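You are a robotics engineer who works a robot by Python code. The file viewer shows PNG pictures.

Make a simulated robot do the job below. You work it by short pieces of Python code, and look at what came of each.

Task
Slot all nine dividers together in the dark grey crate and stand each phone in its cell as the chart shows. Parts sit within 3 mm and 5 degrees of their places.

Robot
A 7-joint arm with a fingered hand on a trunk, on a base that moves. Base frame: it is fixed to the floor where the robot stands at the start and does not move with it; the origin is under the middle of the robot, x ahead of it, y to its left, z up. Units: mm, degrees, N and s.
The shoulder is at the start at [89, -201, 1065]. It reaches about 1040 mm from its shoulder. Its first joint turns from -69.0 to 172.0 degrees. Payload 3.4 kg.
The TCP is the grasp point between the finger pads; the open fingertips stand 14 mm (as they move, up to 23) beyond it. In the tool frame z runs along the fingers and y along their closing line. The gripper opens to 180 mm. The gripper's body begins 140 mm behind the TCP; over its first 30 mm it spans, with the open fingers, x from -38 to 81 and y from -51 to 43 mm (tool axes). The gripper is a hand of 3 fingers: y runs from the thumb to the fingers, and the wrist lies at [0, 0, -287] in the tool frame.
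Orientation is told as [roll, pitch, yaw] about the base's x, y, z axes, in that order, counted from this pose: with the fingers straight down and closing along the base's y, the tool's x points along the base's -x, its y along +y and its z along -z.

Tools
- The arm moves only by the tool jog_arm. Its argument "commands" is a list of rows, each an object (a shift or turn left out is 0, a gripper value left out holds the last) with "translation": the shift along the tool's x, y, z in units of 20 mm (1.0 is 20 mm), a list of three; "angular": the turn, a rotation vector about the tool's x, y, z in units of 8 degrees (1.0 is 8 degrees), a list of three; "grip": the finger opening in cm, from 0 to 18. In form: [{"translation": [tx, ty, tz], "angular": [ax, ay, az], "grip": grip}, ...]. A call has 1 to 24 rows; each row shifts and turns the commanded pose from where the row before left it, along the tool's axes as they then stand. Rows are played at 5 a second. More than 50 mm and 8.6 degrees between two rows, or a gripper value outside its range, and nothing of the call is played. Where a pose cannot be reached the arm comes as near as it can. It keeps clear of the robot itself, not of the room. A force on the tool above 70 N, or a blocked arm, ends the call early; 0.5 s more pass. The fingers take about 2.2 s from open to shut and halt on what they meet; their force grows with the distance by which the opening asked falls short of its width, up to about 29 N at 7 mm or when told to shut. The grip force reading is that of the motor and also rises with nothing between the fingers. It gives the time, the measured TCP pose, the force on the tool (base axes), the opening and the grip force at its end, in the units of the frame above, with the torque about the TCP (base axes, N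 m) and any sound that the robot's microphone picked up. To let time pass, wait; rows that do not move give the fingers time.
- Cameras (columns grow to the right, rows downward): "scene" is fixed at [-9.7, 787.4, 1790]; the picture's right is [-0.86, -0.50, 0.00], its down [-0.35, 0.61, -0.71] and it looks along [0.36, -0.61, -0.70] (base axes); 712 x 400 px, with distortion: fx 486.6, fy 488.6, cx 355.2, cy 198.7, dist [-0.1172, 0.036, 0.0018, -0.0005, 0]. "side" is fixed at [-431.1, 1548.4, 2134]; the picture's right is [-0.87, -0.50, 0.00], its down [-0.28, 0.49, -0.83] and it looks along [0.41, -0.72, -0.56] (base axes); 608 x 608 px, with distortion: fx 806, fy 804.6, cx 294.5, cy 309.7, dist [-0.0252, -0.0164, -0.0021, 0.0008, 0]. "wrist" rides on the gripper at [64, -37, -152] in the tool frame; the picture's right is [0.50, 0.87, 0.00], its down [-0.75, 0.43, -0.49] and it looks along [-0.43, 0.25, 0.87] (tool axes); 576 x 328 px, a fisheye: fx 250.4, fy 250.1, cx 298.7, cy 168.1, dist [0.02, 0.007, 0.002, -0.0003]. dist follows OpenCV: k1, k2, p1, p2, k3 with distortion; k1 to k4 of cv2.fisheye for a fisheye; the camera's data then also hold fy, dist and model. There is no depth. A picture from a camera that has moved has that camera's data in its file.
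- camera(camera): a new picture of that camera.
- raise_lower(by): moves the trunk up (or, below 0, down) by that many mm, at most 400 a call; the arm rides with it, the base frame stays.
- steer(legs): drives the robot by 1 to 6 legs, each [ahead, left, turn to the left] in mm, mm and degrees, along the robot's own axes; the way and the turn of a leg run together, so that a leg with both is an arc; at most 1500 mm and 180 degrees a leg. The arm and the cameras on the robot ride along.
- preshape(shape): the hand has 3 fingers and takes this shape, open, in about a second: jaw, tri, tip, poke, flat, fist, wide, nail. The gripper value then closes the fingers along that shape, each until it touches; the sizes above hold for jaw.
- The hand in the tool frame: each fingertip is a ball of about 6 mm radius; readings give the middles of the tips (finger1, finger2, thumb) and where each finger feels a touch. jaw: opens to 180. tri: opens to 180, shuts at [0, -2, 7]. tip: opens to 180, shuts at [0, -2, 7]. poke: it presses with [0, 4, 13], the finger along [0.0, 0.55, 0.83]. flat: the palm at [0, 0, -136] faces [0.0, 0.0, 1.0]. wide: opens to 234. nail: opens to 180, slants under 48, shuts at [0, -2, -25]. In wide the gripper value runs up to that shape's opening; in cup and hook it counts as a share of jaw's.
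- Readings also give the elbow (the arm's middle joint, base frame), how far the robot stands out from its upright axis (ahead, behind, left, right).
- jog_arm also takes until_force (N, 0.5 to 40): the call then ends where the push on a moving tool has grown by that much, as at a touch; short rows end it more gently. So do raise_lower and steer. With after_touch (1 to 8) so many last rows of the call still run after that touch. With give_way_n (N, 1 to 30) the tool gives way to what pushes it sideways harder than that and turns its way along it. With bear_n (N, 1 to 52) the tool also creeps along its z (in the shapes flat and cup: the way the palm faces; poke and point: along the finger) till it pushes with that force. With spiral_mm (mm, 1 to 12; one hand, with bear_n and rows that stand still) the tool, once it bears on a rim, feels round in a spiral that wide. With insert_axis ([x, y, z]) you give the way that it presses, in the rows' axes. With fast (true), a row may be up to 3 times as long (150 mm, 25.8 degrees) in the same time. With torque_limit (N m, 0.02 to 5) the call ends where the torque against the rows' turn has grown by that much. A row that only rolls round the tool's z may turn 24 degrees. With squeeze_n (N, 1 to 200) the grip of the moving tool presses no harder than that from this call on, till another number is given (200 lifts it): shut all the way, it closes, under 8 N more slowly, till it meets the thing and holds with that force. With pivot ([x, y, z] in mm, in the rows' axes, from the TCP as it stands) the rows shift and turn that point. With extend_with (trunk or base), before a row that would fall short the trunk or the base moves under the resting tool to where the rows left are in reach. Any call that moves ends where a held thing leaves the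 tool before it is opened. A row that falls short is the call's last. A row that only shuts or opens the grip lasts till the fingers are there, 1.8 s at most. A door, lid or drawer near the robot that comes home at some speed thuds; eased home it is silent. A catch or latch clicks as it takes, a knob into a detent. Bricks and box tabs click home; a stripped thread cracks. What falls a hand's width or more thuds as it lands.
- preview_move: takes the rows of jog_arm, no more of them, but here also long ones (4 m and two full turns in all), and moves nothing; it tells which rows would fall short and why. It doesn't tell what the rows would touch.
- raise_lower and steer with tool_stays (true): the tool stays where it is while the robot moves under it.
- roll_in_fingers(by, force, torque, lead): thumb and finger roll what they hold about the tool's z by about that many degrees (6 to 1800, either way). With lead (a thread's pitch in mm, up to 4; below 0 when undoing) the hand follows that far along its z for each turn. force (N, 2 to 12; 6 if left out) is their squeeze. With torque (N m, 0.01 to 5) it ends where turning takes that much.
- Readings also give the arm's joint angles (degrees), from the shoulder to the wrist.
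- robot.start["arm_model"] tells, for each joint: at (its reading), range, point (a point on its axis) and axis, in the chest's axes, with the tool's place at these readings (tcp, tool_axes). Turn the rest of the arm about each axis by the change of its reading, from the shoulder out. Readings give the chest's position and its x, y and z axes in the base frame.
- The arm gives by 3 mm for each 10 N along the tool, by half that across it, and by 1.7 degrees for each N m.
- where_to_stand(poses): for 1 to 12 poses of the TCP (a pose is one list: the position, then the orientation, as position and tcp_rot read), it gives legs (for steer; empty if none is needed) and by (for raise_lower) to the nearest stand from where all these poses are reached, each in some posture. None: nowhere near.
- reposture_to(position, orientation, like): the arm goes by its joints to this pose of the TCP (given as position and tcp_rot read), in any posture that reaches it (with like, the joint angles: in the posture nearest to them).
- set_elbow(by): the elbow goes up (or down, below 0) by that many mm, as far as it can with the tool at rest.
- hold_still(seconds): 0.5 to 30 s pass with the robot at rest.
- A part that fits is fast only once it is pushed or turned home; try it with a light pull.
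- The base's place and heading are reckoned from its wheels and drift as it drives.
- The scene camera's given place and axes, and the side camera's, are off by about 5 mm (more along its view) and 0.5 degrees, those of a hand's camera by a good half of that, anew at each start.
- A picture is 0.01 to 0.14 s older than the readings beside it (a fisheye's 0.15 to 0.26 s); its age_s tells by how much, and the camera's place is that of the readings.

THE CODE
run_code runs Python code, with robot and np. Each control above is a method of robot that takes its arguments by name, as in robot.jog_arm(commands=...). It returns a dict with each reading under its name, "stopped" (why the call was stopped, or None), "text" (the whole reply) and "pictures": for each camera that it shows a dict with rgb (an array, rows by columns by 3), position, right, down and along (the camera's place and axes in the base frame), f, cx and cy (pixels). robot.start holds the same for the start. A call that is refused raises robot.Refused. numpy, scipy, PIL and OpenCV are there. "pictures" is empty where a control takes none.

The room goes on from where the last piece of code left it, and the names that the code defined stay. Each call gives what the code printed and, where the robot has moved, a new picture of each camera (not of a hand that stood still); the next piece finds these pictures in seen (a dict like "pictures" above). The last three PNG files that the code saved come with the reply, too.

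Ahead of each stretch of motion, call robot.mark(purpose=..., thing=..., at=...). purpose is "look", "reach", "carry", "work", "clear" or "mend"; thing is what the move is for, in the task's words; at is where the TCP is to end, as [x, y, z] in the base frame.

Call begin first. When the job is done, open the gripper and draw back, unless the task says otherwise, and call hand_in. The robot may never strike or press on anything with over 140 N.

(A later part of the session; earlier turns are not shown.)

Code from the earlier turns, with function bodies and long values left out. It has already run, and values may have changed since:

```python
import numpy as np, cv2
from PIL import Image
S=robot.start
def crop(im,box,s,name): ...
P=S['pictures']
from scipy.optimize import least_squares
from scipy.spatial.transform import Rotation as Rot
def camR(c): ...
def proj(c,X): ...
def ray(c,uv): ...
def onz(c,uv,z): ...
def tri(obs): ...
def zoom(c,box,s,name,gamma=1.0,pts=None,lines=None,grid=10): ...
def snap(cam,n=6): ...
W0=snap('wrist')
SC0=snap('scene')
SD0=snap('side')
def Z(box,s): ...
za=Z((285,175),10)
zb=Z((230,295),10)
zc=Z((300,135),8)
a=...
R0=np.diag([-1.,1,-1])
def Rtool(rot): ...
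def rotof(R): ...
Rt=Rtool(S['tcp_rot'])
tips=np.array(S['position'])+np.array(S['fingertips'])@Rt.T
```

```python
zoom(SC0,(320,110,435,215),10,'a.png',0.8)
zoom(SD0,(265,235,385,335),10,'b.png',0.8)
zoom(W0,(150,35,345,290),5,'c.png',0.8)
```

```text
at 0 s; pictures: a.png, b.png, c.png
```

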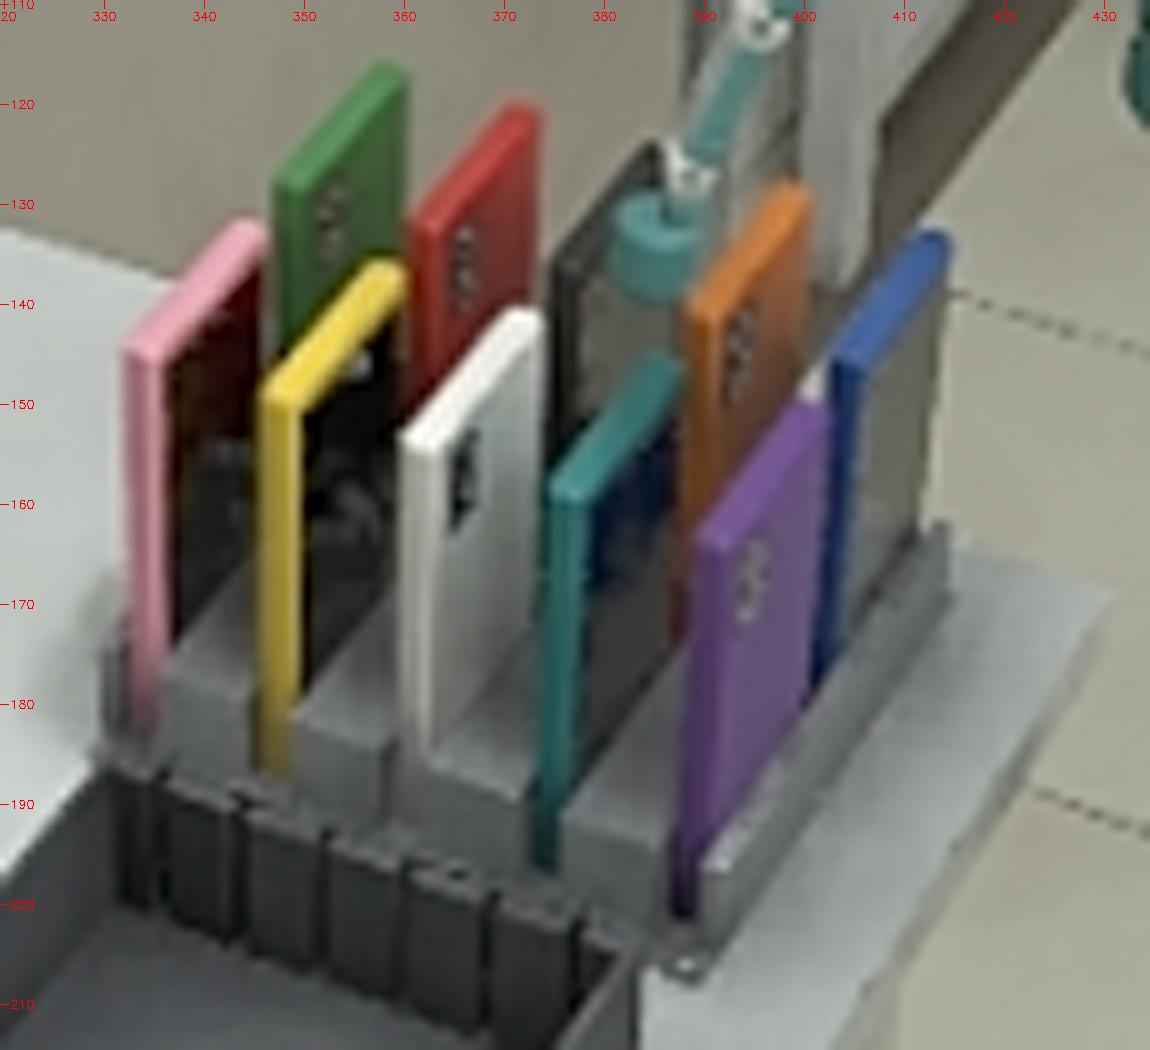

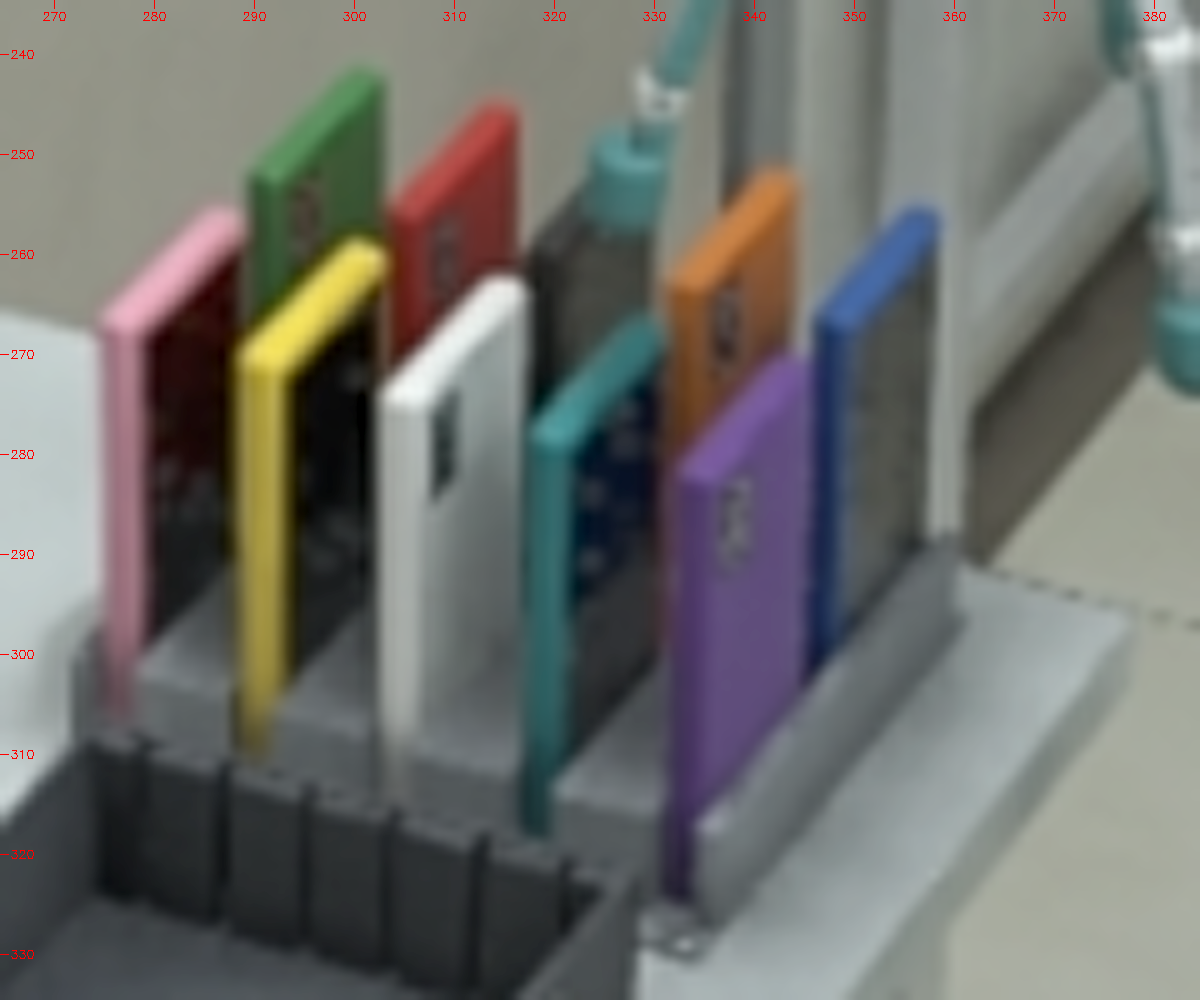

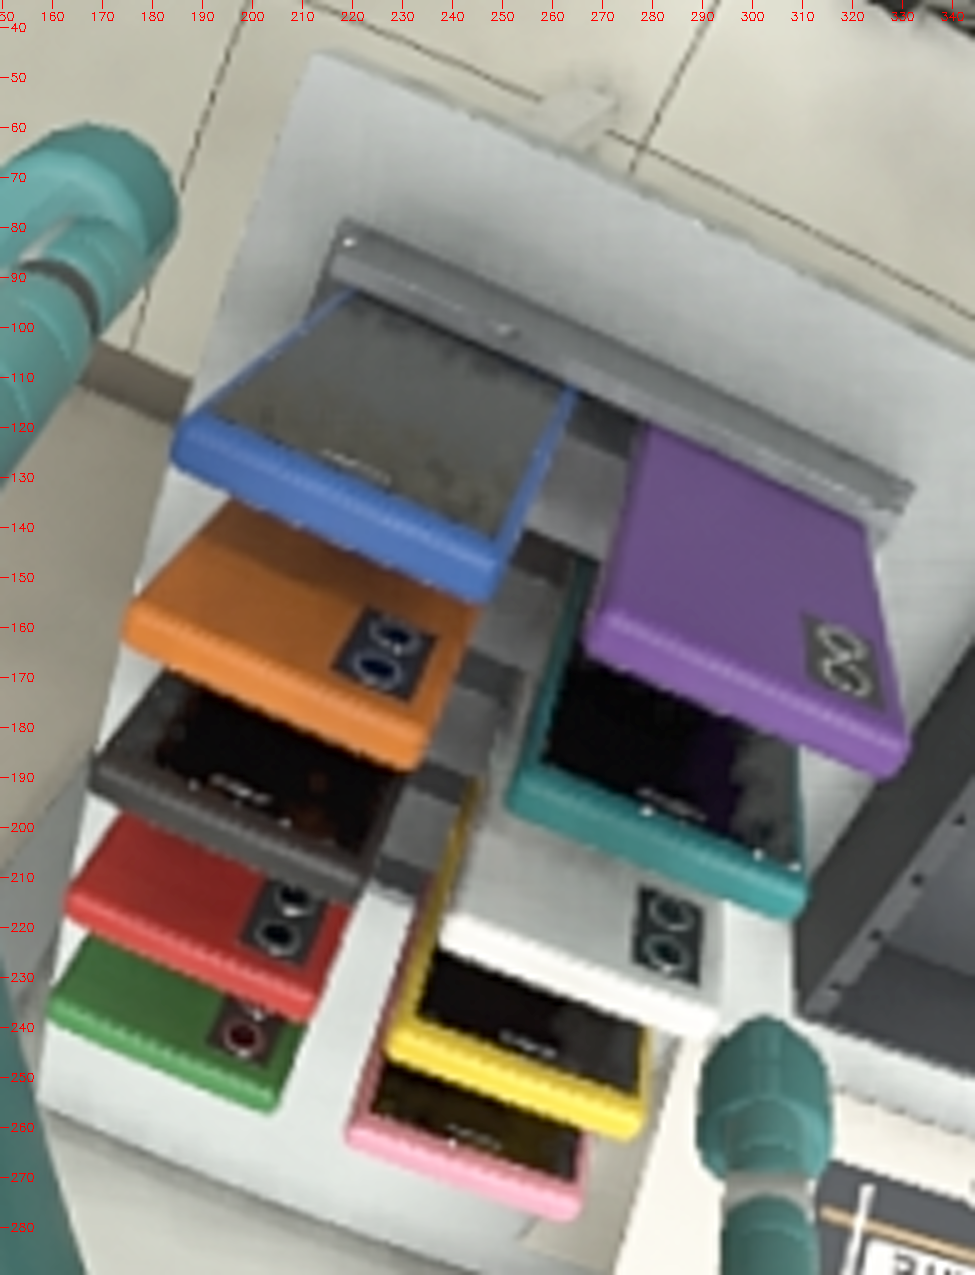

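```python
za=Z((285,175),10);zb=Z((230,295),10);zc=Z((300,135),8)
OBS={}
for n,a,b,c in [('c_nl',(655,795),(657,682),(1208,578)),('c_nr',(990,300),(985,272),(524,212)),('c_fr',(455,112),(432,140),(78,828)),('c_fl',(90,555),(88,508),(745,1050)),('cb_nr',(985,435),(982,440),(458,78)),('cb_nl',(655,932),(655,855),(1110,438))]:
    OBS[n]=[('sc',za(*a)),('sd',zb(*b)),('w',zc(*c))]
za=Z((320,110),10);zb=Z((265,235),10);zc=Z((150,35),5)
for n,a,b,c in [('purL',(715,535),(702,470),(897,757)),('purR',(813,402),(797,360),(595,635)),('bluL',(848,357),(835,313),(490,582)),('bluR',(935,237),(922,213),(183,447)),
  ('teaL',(570,485),(553,428),(795,897)),('teaR',(668,360),(645,320),(515,793)),('whiL',(422,437),(405,393),(708,1022)),('whiR',(524,315),(508,285),(450,935)),
  ('yelL',(283,392),(263,355),(632,1120)),('yelR',(385,268),(365,247),(395,1040)),('pinL',(143,345),(122,318),(572,1203)),('pinR',(250,228),(225,215),(355,1128)),
  ('oraL',(700,305),(685,280),(410,752)),('oraR',(795,190),(780,178),(132,622)),('redL',(425,218),(408,207),(305,1002)),('redR',(525,108),(502,107),(75,900)),('greL',(288,177),(265,172),(270,1095)),('greR',(392,68),(367,73),(55,1000)),
  ('tabc',(1115,597),(1135,625),(317,48))]:
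    OBS[n]=[('sc',za(*a)),('sd',zb(*b)),('w',zc(*c))]
za=Z((210,220),9);zb=Z((160,335),9);zc=Z((380,190),9)
for n,a,b,c in [('d1R',(1090,325),(1050,247),(708,392)),('d2R',(1000,287),(962,220),(625,483)),('d3R',(878,298),(850,227),(573,578)),('d4R',(830,217),(795,167),(452,643)),('d5R',(750,187),(715,147),(366,718)),('d6R',(632,193),(600,157),(327,796)),('d7R',(585,117),(548,93),(212,853)),('d8R',(507,83),(468,67),(140,913))]:
    OBS[n]=[('sc',za(*a)),('sd',zb(*b)),('w',zc(*c))]
for n,a,b in [('d0R',(1147,402),(1108,305)),('d0L',(838,860),(833,645)),('d1L',(710,862),(712,648)),('d2L',(620,815),(622,618)),('d3L',(560,730),(565,550)),('d4L',(437,728),(440,555)),('d5L',(345,683),(355,530)),('d6L',(296,600),(302,465)),('d7L',(176,597),(186,463)),('d8L',(92,562),(102,443)),('d1Lb',(735,1030),(720,865)),('d8Lb',(140,735),(122,655)),('d0Lb',(865,1020),(845,870))]:
    OBS[n]=[('sc',za(*a)),('sd',zb(*b))]
za=Z((140,90),4);zb=Z((100,215),4)
for n,a,b in [('chTR',(484,54),(415,45)),('chTL',(47,405),(38,326)),('chBR',(681,393),(606,402)),('tabfar',(618,137),(522,170))]:
    OBS[n]=[('sc',za(*a)),('sd',zb(*b))]
def adj(c,p):
    d=dict(c); Rm=Rot.from_rotvec(np.radians(p[3:6])).as_matrix()
    d['position']=c['position']+p[:3]
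    for k in('right','down','along'): d[k]=Rm@c[k]
    return d
C0={'sc':SC0,'sd':SD0,'w':W0}; names=list(OBS)
X0=np.array([tri([(C0[k],uv) for k,uv in OBS[n]])[0] for n in names])
def res(p):
    C={k:adj(C0[k],p[6*i:6*i+6]) for i,k in enumerate(C0)}; X=p[18:].reshape(-1,3); r=[]
    for n,x in zip(names,X):
        for k,uv in OBS[n]: r+=list((proj(C[k],x)[0]-uv)/0.5)
    r+=list(p[:18]/np.array([4,4,4,.35,.35,.35]*2+[2,2,2,.2,.2,.2]))
    ix=names.index
    for grp in (['c_nl','c_nr','c_fr','c_fl'],['cb_nr','cb_nl','tabc','tabfar'],[n for n in names if n[0]=='d' and n[-1]!='b'],[n for n in names if n[:3] in('pur','blu','tea','whi','yel','pin','ora','red','gre')]):
        z=X[[ix(n) for n in grp],2]; r+=list((z-z.mean())/1.0)
    return np.array(r)
o=least_squares(res,np.r_[np.zeros(18),X0.ravel()])
print(o.x[:18].reshape(3,6).round(2),np.sqrt(np.mean(o.fun**2)))
PT=dict(zip(names,o.x[18:].reshape(-1,3)))
for n in names: print(n,PT[n].round(1))
```

```text
[[ 0.82  0.23  3.23 -0.75 -0.07 -0.01]
 [ 0.63  0.17 -2.08  0.04 -0.25  0.  ]
 [-0.36 -0.1  -0.29 -0.33 -0.21  0.1 ]] 0.5204689613713807
c_nl [400.4 101.1 824.5]
c_nr [ 411.3 -104.1  824.6]
c_fr [585.8 -92.8 823.5]
c_fl [574.4 108.2 824.7]
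cb_nr [ 411.1 -105.4  766.1]
cb_nl [400.2 101.7 766.5]
purL [ 426.9 -169.6  919.6]
purR [ 432.9 -239.2  919.1]
bluL [ 432.7 -263.4  919.6]
bluR [ 437.4 -332.4  918.6]
teaL [ 472.  -168.1  919.5]
teaR [ 478.3 -236.7  918.7]
whiL [ 518.9 -165.2  919.3]
whiR [ 524.6 -233.5  919.4]
yelL [ 564.6 -163.8  919. ]
yelR [ 570.1 -232.   919. ]
pinL [ 610.4 -161.2  919.1]
pinR [ 615.1 -229.   918.4]
oraL [ 480.1 -262.   919.2]
oraR [ 482.8 -330.8  918.6]
redL [ 570.6 -258.1  919.2]
redR [ 574.  -325.1  918.9]
greL [ 616.8 -255.6  918.6]
greR [ 619.7 -323.8  918.3]
tabc [ 380.5 -382.9  764.3]
d1R [429.4 147.6 847.9]
d2R [457.5 149.8 848.4]
d3R [485.5 167.8 847.2]
d4R [513.5 152.1 848.1]
d5R [541.2 153.5 847.5]
d6R [569.2 172.  846.6]
d7R [597.5 156.7 847.9]
d8R [625.  158.1 848. ]
d0R [402.  162.  847.7]
d0L [392.1 324.7 847.7]
d1L [419.5 341.7 847.7]
d2L [447.3 342.5 847.6]
d3L [475.7 328.9 847.9]
d4L [504.  345.6 847.6]
d5L [532.  347.3 847.5]
d6L [560.1 333.  847.7]
d7L [588.2 348.6 847.7]
d8L [614.7 352.  847.6]
d1Lb [418.4 344.7 772.1]
d8Lb [614.5 354.4 770.9]
d0Lb [394.9 319.4 760.7]
chTR [ 820.3 -102.9 1025.3]
chTL [ 807.7  322.8 1030.6]
chBR [ 674.1 -112.   756.2]
tabfar [ 909.4 -355.9  765.6]
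at 0 s; pictures: none, as the robot has not moved
```

```python
from scipy.spatial.transform import Slerp
ST={'last':S}
def pose(r=None):
    r=r or ST['last']; return np.array(r['position'],float),Rtool(r['tcp_rot'])
def Ry(yaw): return Rtool([0,0,yaw])
def rows_from(p,R,poses,grips=None):
    rows=[]
    for i,(q,Q) in enumerate(poses):
        row={'translation':(R.T@(q-p)/20).tolist(),'angular':(np.degrees(Rot.from_matrix(R.T@Q).as_rotvec())/8).tolist()}
        if grips is not None and grips[i] is not None: row['grip']=float(grips[i])/10
        rows.append(row); p,R=np.array(q,float),Q
    return rows
print(robot.where_to_stand(poses=[[620,255,840,0,0,93],[400,245,840,0,0,93],[493,3,840,0,0,93],[493,3,840,0,0,183],[435,-298,910,0,0,93],[618,-290,910,0,0,-87],[620,255,940,0,0,93],[435,-298,1020,0,0,-87],[430,-55,1020,0,0,93]])['text'])
p,R=pose()
seq=[([493,3,980],45),([620,255,930],93),([620,255,835],93),([620,255,930],93),([560,8,930],93),([560,8,835],93),([493,3,930],183),([435,-298,1000],273),([435,-298,905],273),([618,-290,905],273)]
r=robot.preview_move(commands=rows_from(p,R,[(np.array(a,float),Ry(b)) for a,b in seq]))
print(r)
```

```text
legs: [[75.0, 75.0, 0.0]]
by: 0.0
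{'stopped': None, 'text': 'every row is in reach\nfingertips at the last pose, as now bent (base frame): [[660.0, -203.0, 898.0], [669.0, -369.0, 898.0], [520.0, -294.0, 898.0]]', 'every row is in reach': '', 'fingertips at the last pose, as now bent (base frame)': [[660.0, -203.0, 898.0], [669.0, -369.0, 898.0], [520.0, -294.0, 898.0]], 'pictures': {}}
at 0 s; pictures: scene, wrist, side
```

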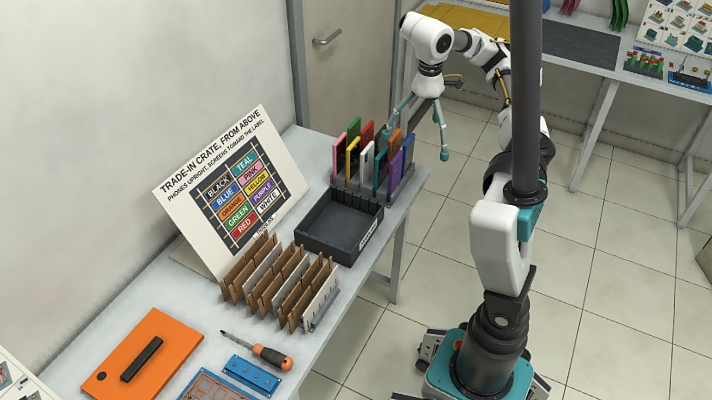

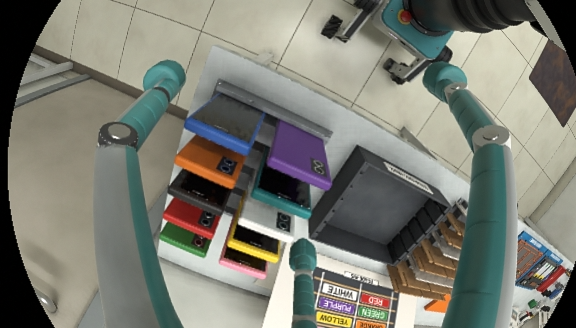

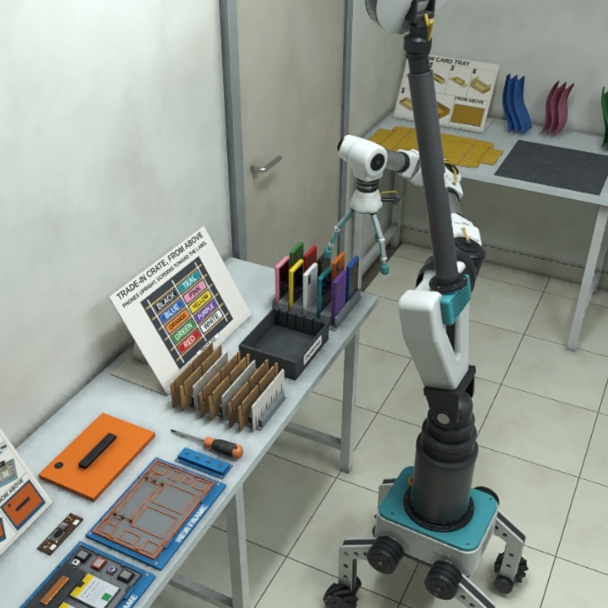

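```python
for q in ([620,255,940,0,0,93],[620,255,840,0,0,93],[592,255,930,0,0,93],[400,245,930,0,0,93],[435,-298,1020,0,0,-87],[430,-55,1020,0,0,93],[430,55,1020,0,0,93],[430,55,910,0,0,-87],[400,245,840,0,0,93]):
    print(q,robot.where_to_stand(poses=[q])['text'].replace('\n',' '))
for q in ([635,270,940],[650,285,940],[665,300,940],[640,270,835],[660,290,835]):
    r=robot.preview_move(commands=rows_from(p,R,[(np.array([493,3,980.]),Ry(45)),(np.array(q,float),Ry(93))]))
    print(q,r['text'][:300])
```

```text
[620, 255, 940, 0, 0, 93] legs: [[75.0, 150.0, 0.0]] by: 0.0
[620, 255, 840, 0, 0, 93] legs: [[75.0, 75.0, 0.0]] by: 0.0
[592, 255, 930, 0, 0, 93] legs: [[75.0, 75.0, 0.0]] by: 0.0
[400, 245, 930, 0, 0, 93] legs: [] by: 0.0
[435, -298, 1020, 0, 0, -87] legs: [] by: 0.0
[430, -55, 1020, 0, 0, 93] legs: [] by: 0.0
[430, 55, 1020, 0, 0, 93] legs: [] by: 0.0
[430, 55, 910, 0, 0, -87] legs: [] by: 0.0
[400, 245, 840, 0, 0, 93] legs: [] by: 0.0
[635, 270, 940] would fall short: row 2 (row 2: joint 2 at its end (1 is at the shoulder); short by 10.0 mm and 2.0 degrees; another posture of the arm reaches the last pose; with extend_with the robot looks for a place from which the rows are in reach)
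fingertips at the last pose, as now bent (base frame): [[590.0
[650, 285, 940] would fall short: row 2 (row 2: joint 2 at its end (1 is at the shoulder); short by 32.0 mm and 5.0 degrees; no clear posture reaches the last pose from here; it does with the base 100.0 mm ahead and 0.0 to the left; it does with the tool turned by [1.0, -15.0, 0.0] degrees about the base axes; with
[665, 300, 940] would fall short: row 2 (row 2: joint 2 at its end (1 is at the shoulder); short by 55.0 mm and 8.0 degrees; no clear posture reaches the last pose from here; it does with the base 71.0 mm ahead and 71.0 to the left; it does with the tool turned by [2.0, -30.0, 0.0] degrees about the base axes; with
[640, 270, 835] every row is in reach
fingertips at the last pose, as now bent (base frame): [[595.0, 186.0, 829.0], [586.0, 352.0, 829.0], [734.0, 277.0, 829.0]]
[660, 290, 835] would fall short: row 2 (row 2: joint 2 at its end (1 is at the shoulder); short by 35.0 mm and 4.0 degrees; the last pose is in reach with the trunk moved by -150.0 mm; with extend_with the robot looks for a place from which the rows are in reach)
fingertips at the last pose, as now bent (base fram
at 0 s; pictures: scene, wrist, side
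```

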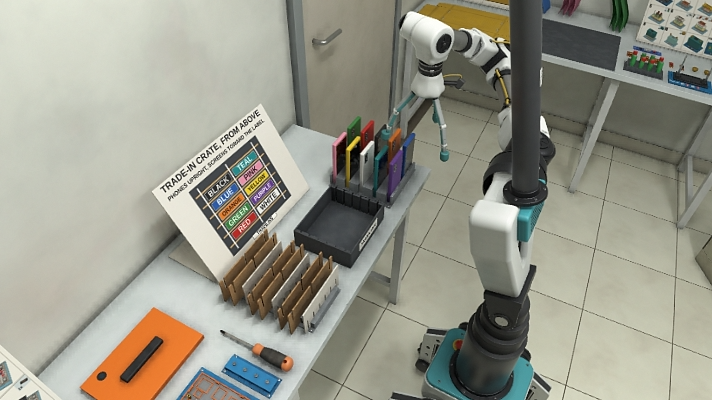

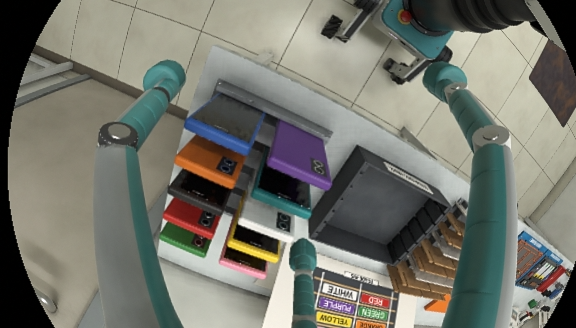

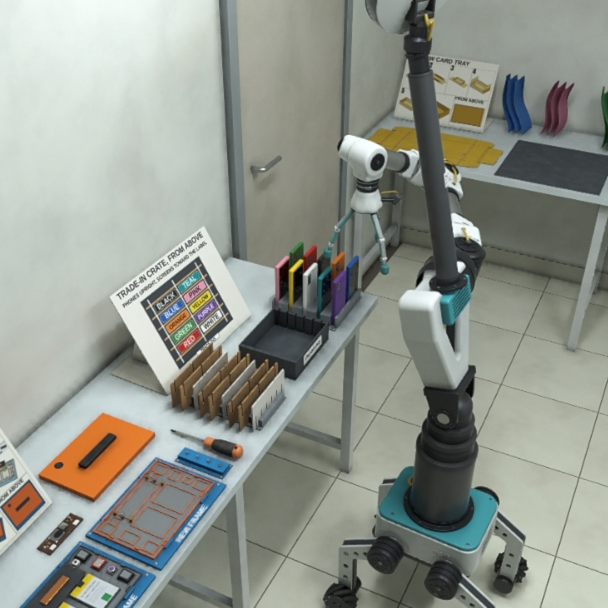

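```python
ok=robot.where_to_stand(poses=[[x,y-170,z,0,0,w] for x,y,z,w in [(620,255,940,93),(435,-298,1020,-87),(618,-290,1020,-87),(618,-290,905,93),(430,-55,1020,93),(430,55,1020,-87),(400,245,930,93),(493,3,930,183)]])
print(ok['text'])
if not ok['legs']:
    robot.mark(purpose='reach',thing='dividers in the rack',at=[378,-64,993])
    r=robot.steer(legs=[[0,170,0]]); ST['last']=r; print(r['text'])
```

```text
legs: [[75.0, 0.0, 0.0]]
by: 0.0
at 0 s; pictures: scene, wrist, side
```

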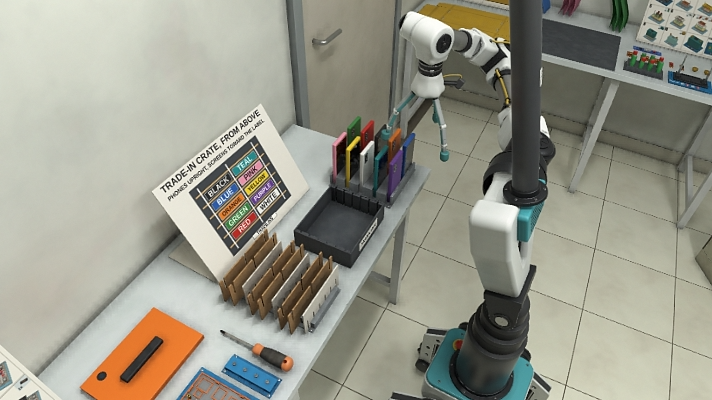

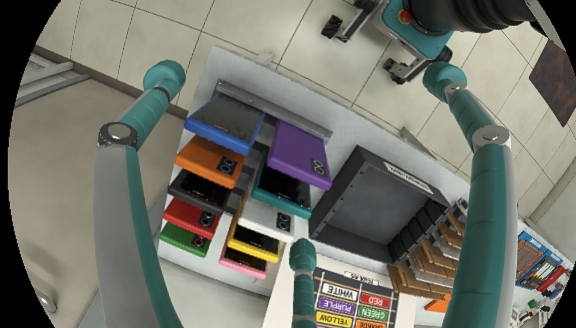

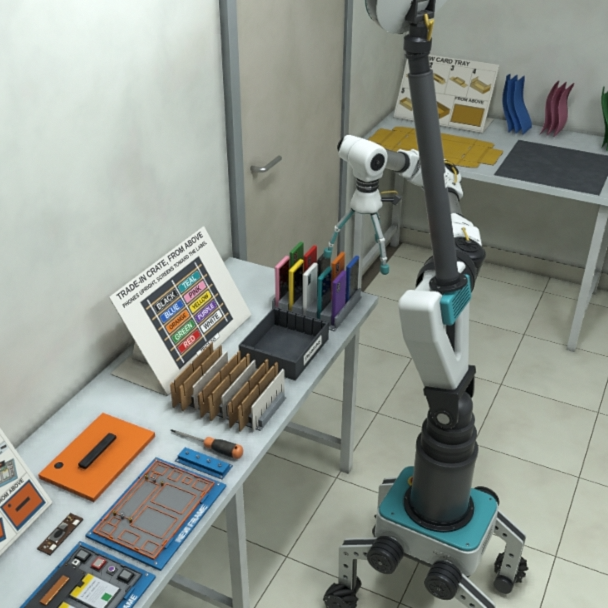

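```python
KP=[(620,255,940,93),(435,-298,1020,-87),(618,-290,1020,-87),(618,-290,905,93),(430,-55,1020,93),(430,55,1020,-87),(400,245,930,93),(493,3,930,183),(430,-200,1020,-87),(430,-55,905,93)]
good=None
for dx,dy in [(40,170),(50,150),(60,170),(75,170)]:
    ok=robot.where_to_stand(poses=[[x-dx,y-dy,z,0,0,w] for x,y,z,w in KP]); print(dx,dy,ok['text'].replace('\n',' '))
    if not ok['legs'] and good is None: good=(dx,dy)
if good:
    robot.mark(purpose='reach',thing='dividers in the rack',at=[378+good[0],-234+good[1],993])
    r=robot.steer(legs=[[good[0],good[1],0]]); ST['last']=r; print(r['text'])
```

```text
40 170 legs: [] by: 0.0
50 150 legs: [] by: 0.0
60 170 legs: [] by: 0.0
75 170 legs: [] by: 0.0
time_s: 2.1
position: [417.0, -60.5, 991.3]
tcp_rot: [0.1, 0.1, 0.2]
contact_force: [0.2, 0.0, 0.5]
wrist_torque: [0.0, -0.01, 0.0]
width: 180.0
finger_force: 0.0
shape: jaw
fingertips: [[82.3, 47.5, 6.8], [-82.8, 47.5, 7.0], [0.4, -95.9, 6.9]]
joint angles: [115.4, 63.4, -66.3, 122.8, -65.1, 115.2, 156.1]
elbow: [320.5, -360.8, 1118.1]
trunk travel left (down, up): [-175.0, 367.0]
robot x, y, heading: [37.6, 173.5, 0.3]
stands out: [491.0, 277.0, 267.0, 616.0]
chest position: [110.9, 167.2, 1069.0]
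chest axes: [[0.9723, 0.0045, -0.2337], [-0.0036, 1.0, 0.0046], [0.2337, -0.0037, 0.9723]]
at 2 s; pictures: scene, wrist, side
```

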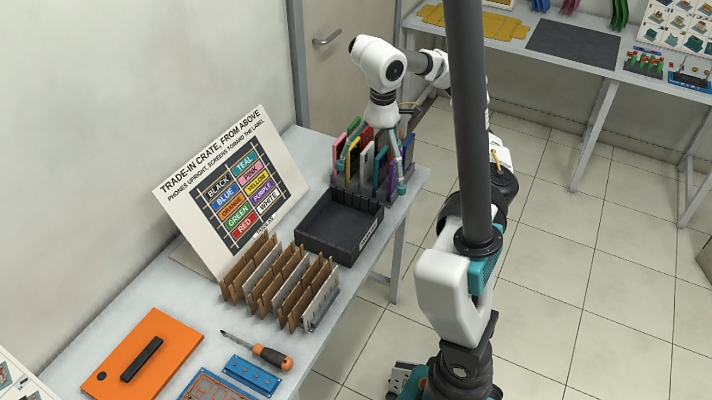

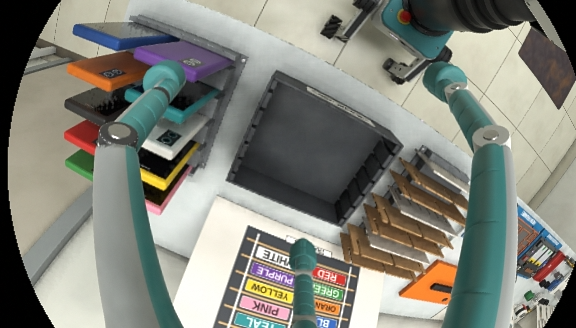

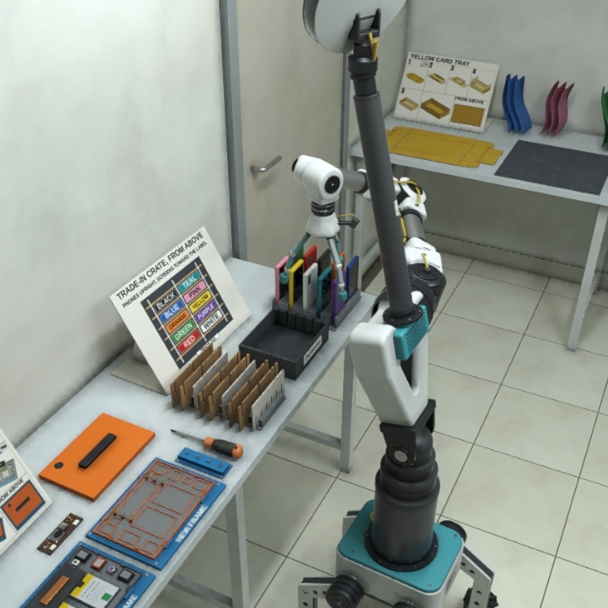

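```python
W1=snap('wrist')
LOG=[]
ST['p']=np.array([416.8,-59.9,992.0]); ST['R']=Rtool([0,0,0.25]); ST['g']=180.
def report(r):
    p,R=pose(r); e=np.degrees(Rot.from_matrix(R@ST['R'].T).as_rotvec())
    print('t',r['time_s'],'pos',r['position'],'rot',r['tcp_rot'],'| meas-cmd',(p-ST['p']).round(1),e.round(2),'| F',r['contact_force'],'T',r['wrist_torque'],'w',r['width'],'ff',r['finger_force'],'stop',r['stopped'])
def path(wps,v=200.,w=38.,acc=500.,blend=25.):
    # wps: list of (p,R); smooth timing along a polyline with rounded corners
    Pw=[ST['p']]+[np.array(a,float) for a,b in wps]; Rw=[ST['R']]+[b for a,b in wps]
    L=[max(np.linalg.norm(Pw[i+1]-Pw[i]),np.degrees(Rot.from_matrix(Rw[i].T@Rw[i+1]).magnitude())*v/w,1e-6) for i in range(len(wps))]
    s=np.r_[0,np.cumsum(L)]; sl=Slerp(s,Rot.from_matrix(np.array(Rw))); Pw=np.array(Pw); D=s[-1]
    vv=min(v,np.sqrt(D*acc)); T=D/vv+vv/acc; n=max(1,int(np.ceil(T/0.2)))
    out=[]
    for t in np.linspace(0,T,n+1)[1:]:
        ta=vv/acc
        d=.5*acc*t*t if t<ta else (D-.5*acc*(T-t)**2 if t>T-ta else .5*acc*ta*ta+vv*(t-ta))
        d=min(max(d,0),D); b=min(blend,d,D-d); ds=np.clip(np.linspace(d-b,d+b,9),0,D)
        q=np.array([np.interp(ds,s,Pw[:,k]).mean() for k in range(3)])
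        out.append((q,sl(ds).mean().as_matrix()))
    return out
def play(poses,grips=None,quiet=False,**kw):
    r=None
    for i in range(0,len(poses),24):
        ps=poses[i:i+24]; gs=None if grips is None else grips[i:i+24]
        p0,Rr0=ST['p'],ST['R']
        r=robot.jog_arm(commands=rows_from(ST['p'],ST['R'],ps,gs),**kw); ST['last']=r
        ST['p'],ST['R']=np.array(ps[-1][0],float),ps[-1][1]
        if gs is not None:
            gg=[g for g in gs if g is not None]
            if gg: ST['g']=gg[-1]
        LOG.append(dict(p=ST['p'].copy(),R=ST['R'].copy(),r={k:v for k,v in r.items() if k!='pictures'}))
        if not quiet or r['stopped']: report(r)
        if r['stopped']: break
    return r
def go(wps,grip=None,v=200.,w=38.,acc=500.,blend=25.,**kw):
    ps=path(wps,v,w,acc,blend)
    gs=None if grip is None else [grip]*len(ps)
    return play(ps,gs,**kw)
VIEWS={}
def view(name,n=5):
    c=snap('wrist',n); c['cp']=ST['p'].copy(); c['cR']=ST['R'].copy(); c['mp'],c['mR']=pose(); c['tips']=np.array(ST['last']['fingertips']); VIEWS[name]=c; return c
W1['cp']=ST['p'].copy(); W1['cR']=ST['R'].copy(); W1['mp'],W1['mR']=pose(); VIEWS['w1']=W1
robot.mark(purpose='reach',thing='far brown divider',at=[618,255,900])
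r=go([([500,45,955],Ry(70))],grip=26)
print(r['text'])
W2=view('w2')
zoom(W2,(0,0,576,328),2.5,'c.png',0.8,grid=50)
```

```text
t 5.7 pos [497.8, 44.6, 957.1] rot [0.1, -0.2, 70.0] | meas-cmd [-2.2 -0.4  2.1] [0.22 0.03 0.  ] | F [-1.0, 0.2, -0.4] T [-0.01, 0.03, 0.04] w 25.0 ff 0.0 stop None
time_s: 5.7
position: [497.8, 44.6, 957.1]
tcp_rot: [0.1, -0.2, 70.0]
contact_force: [-1.0, 0.2, -0.4]
wrist_torque: [-0.01, 0.03, 0.04]
width: 25.0
finger_force: 0.0
shape: jaw
fingertips: [[17.1, 9.5, 8.0], [-16.1, 8.8, 7.8], [-0.2, -18.6, 6.7]]
joint angles: [119.3, 46.1, -80.7, 112.0, -71.8, 104.5, 89.4]
elbow: [407.8, -285.3, 1149.0]
joints allow a turn about the tool's z of: [90.0, -260.0]
trunk travel left (down, up): [-175.0, 367.0]
robot x, y, heading: [37.8, 171.0, -0.0]
stands out: [571.0, 277.0, 267.0, 534.0]
chest position: [112.4, 167.0, 1066.7]
chest axes: [[0.9715, 0.0043, -0.2369], [-0.0034, 1.0, 0.0041], [0.2369, -0.0031, 0.9715]]
at 6 s; pictures: scene, wrist, side, c.png
```

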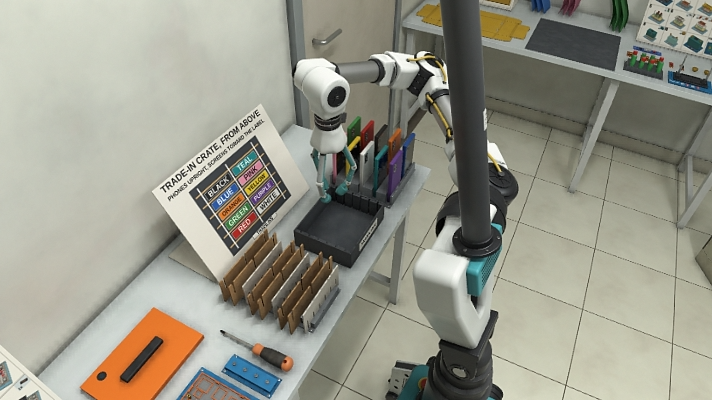

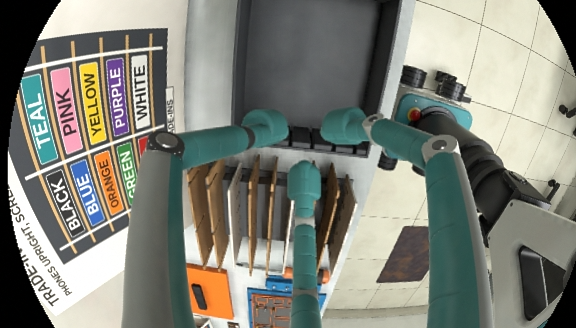

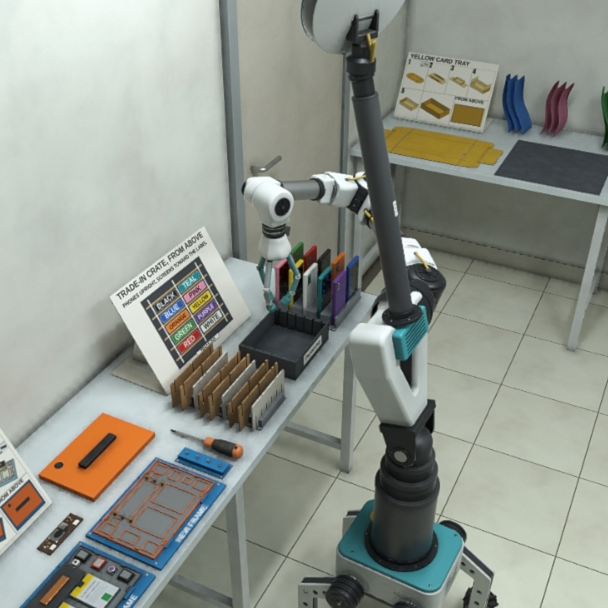

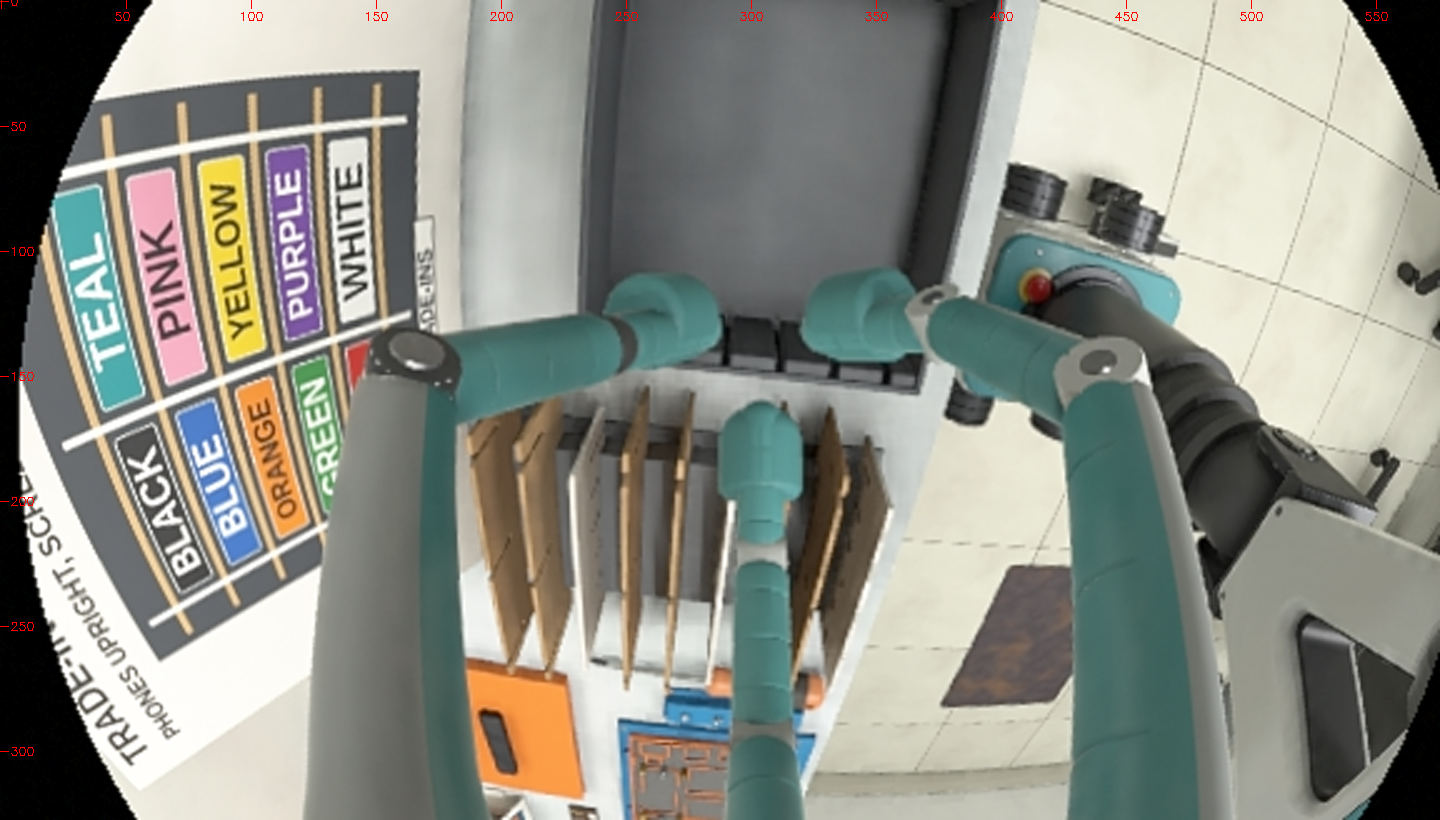

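```python
W0['mp'],W0['mR']=pose(S)
for c in (W0,W1,W2):
    print('meas',((c['position']-c['mp'])@c['mR']).round(2),(camR(c)@c['mR']).round(4).ravel())
for c in (W1,W2):
    print('cmd',((c['position']-c['cp'])@c['cR']).round(2),(camR(c)@c['cR']).round(4).ravel())
SC2=snap('scene',3);SD2=snap('side',3)
zoom(SC2,(295,110,375,215),10,'a.png',0.8)
zoom(SD2,(240,225,320,330),10,'b.png',0.8)
zoom(W2,(175,95,385,290),6,'c.png',0.8)
```

```text
meas [  64.66  -37.26 -151.52] [ 0.5001  0.866  -0.001  -0.7531  0.4343 -0.4941 -0.4273  0.2478  0.8694]
meas [  64.79  -35.91 -153.25] [ 5.005e-01  8.658e-01  1.000e-04 -7.535e-01  4.356e-01 -4.926e-01
 -4.264e-01  2.465e-01  8.703e-01]
meas [  63.11  -37.16 -152.69] [ 4.985e-01  8.669e-01  2.000e-04 -7.551e-01  4.344e-01 -4.911e-01
 -4.257e-01  2.447e-01  8.712e-01]
cmd [  64.36  -36.72 -152.6 ] [ 0.4997  0.8662 -0.0023 -0.7547  0.4341 -0.492  -0.4251  0.2476  0.8706]
cmd [  64.77  -35.49 -154.5 ] [ 4.986e-01  8.669e-01  4.000e-04 -7.534e-01  4.335e-01 -4.945e-01
 -4.288e-01  2.462e-01  8.693e-01]
at 6 s; pictures: a.png, b.png, c.png
```

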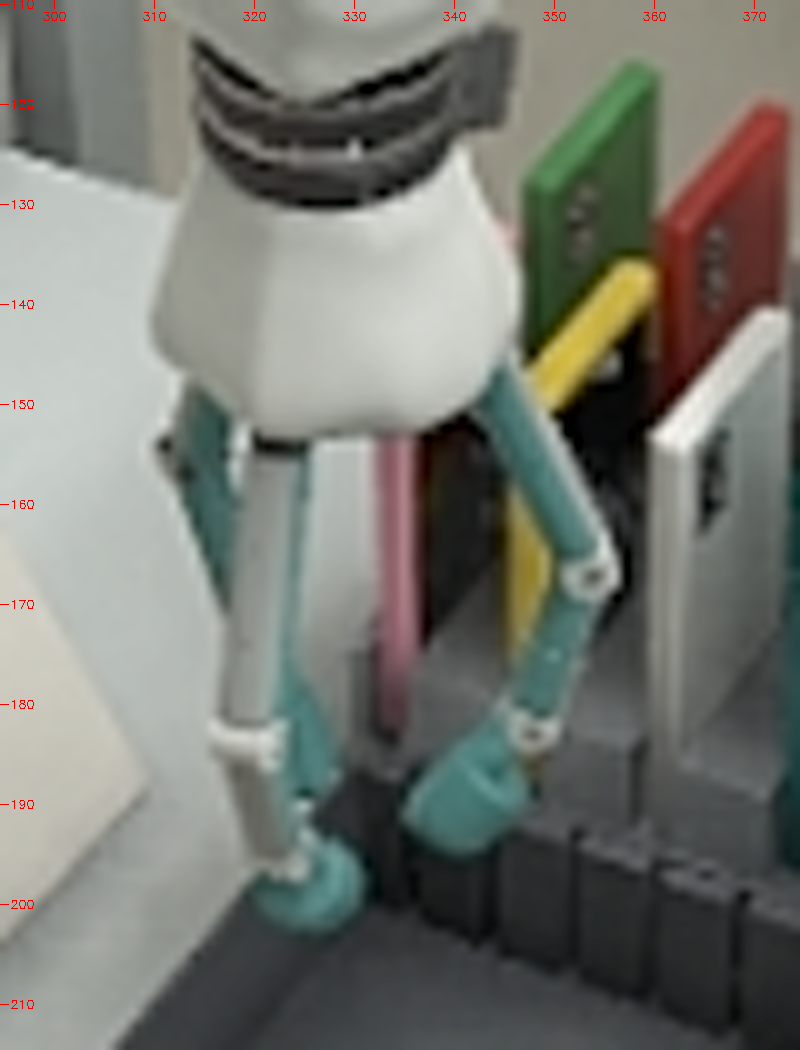

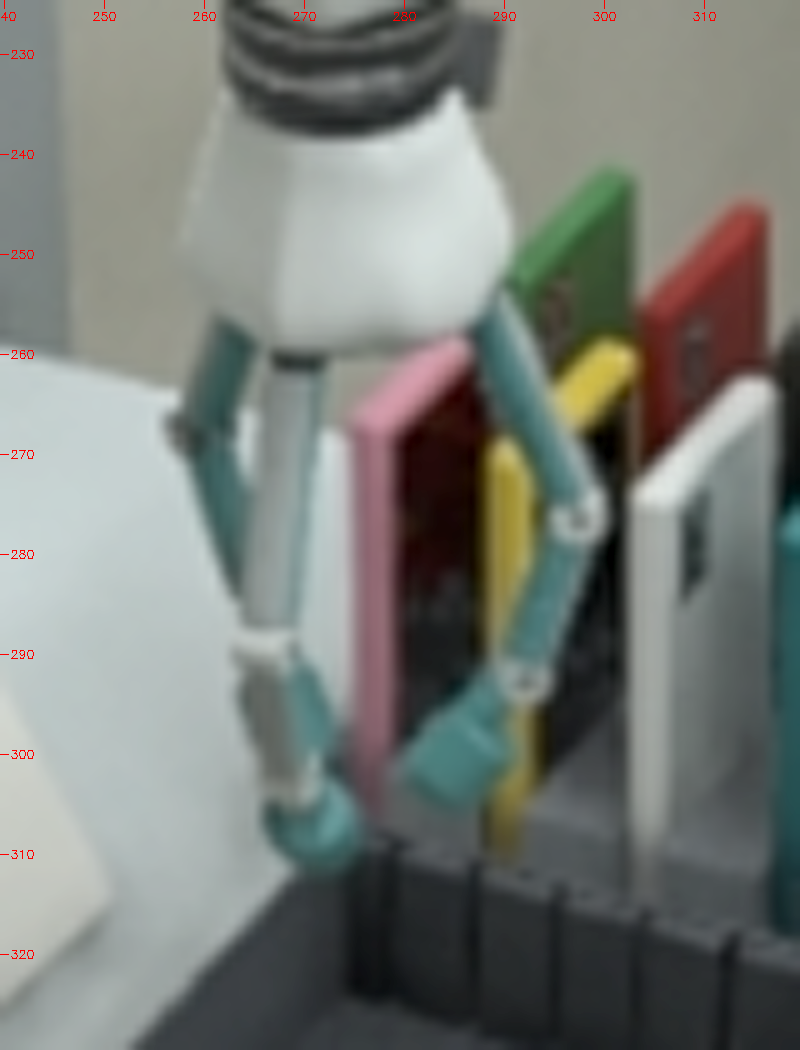

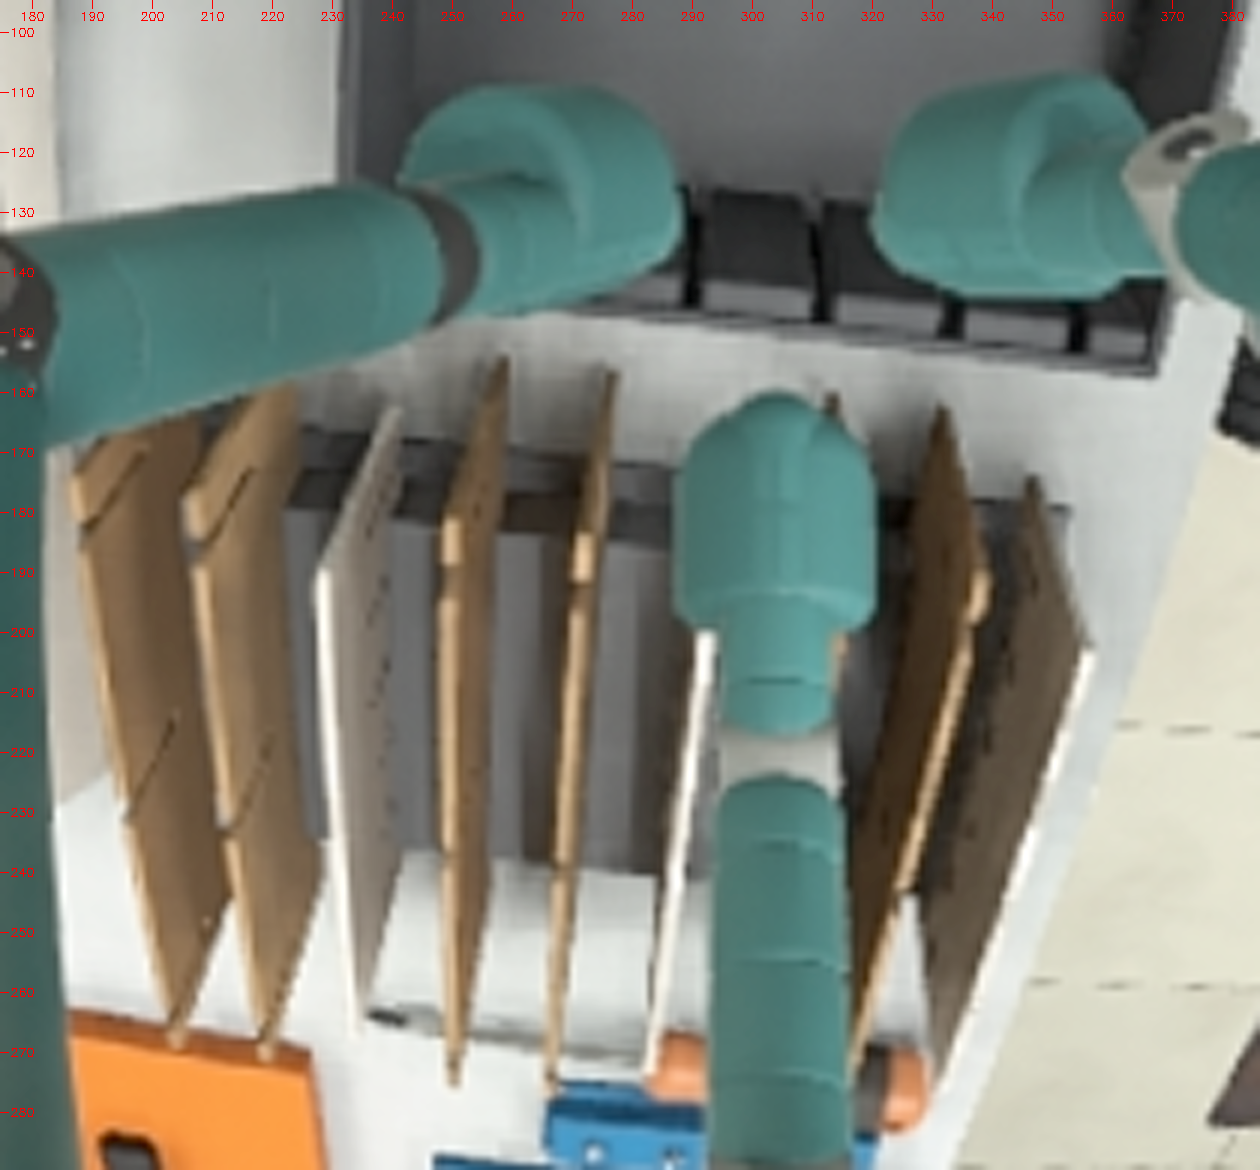

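```python
pts=np.array([PT[n] for n in PT if n[0] in 'cd' and n[:2]!='ch'])
zoom(W1,(215,55,485,295),5,'a.png',0.7,pts=pts)
zoom(W2,(175,0,410,290),4.5,'b.png',0.7,pts=pts)
```

```text
at 6 s; pictures: a.png, b.png
```

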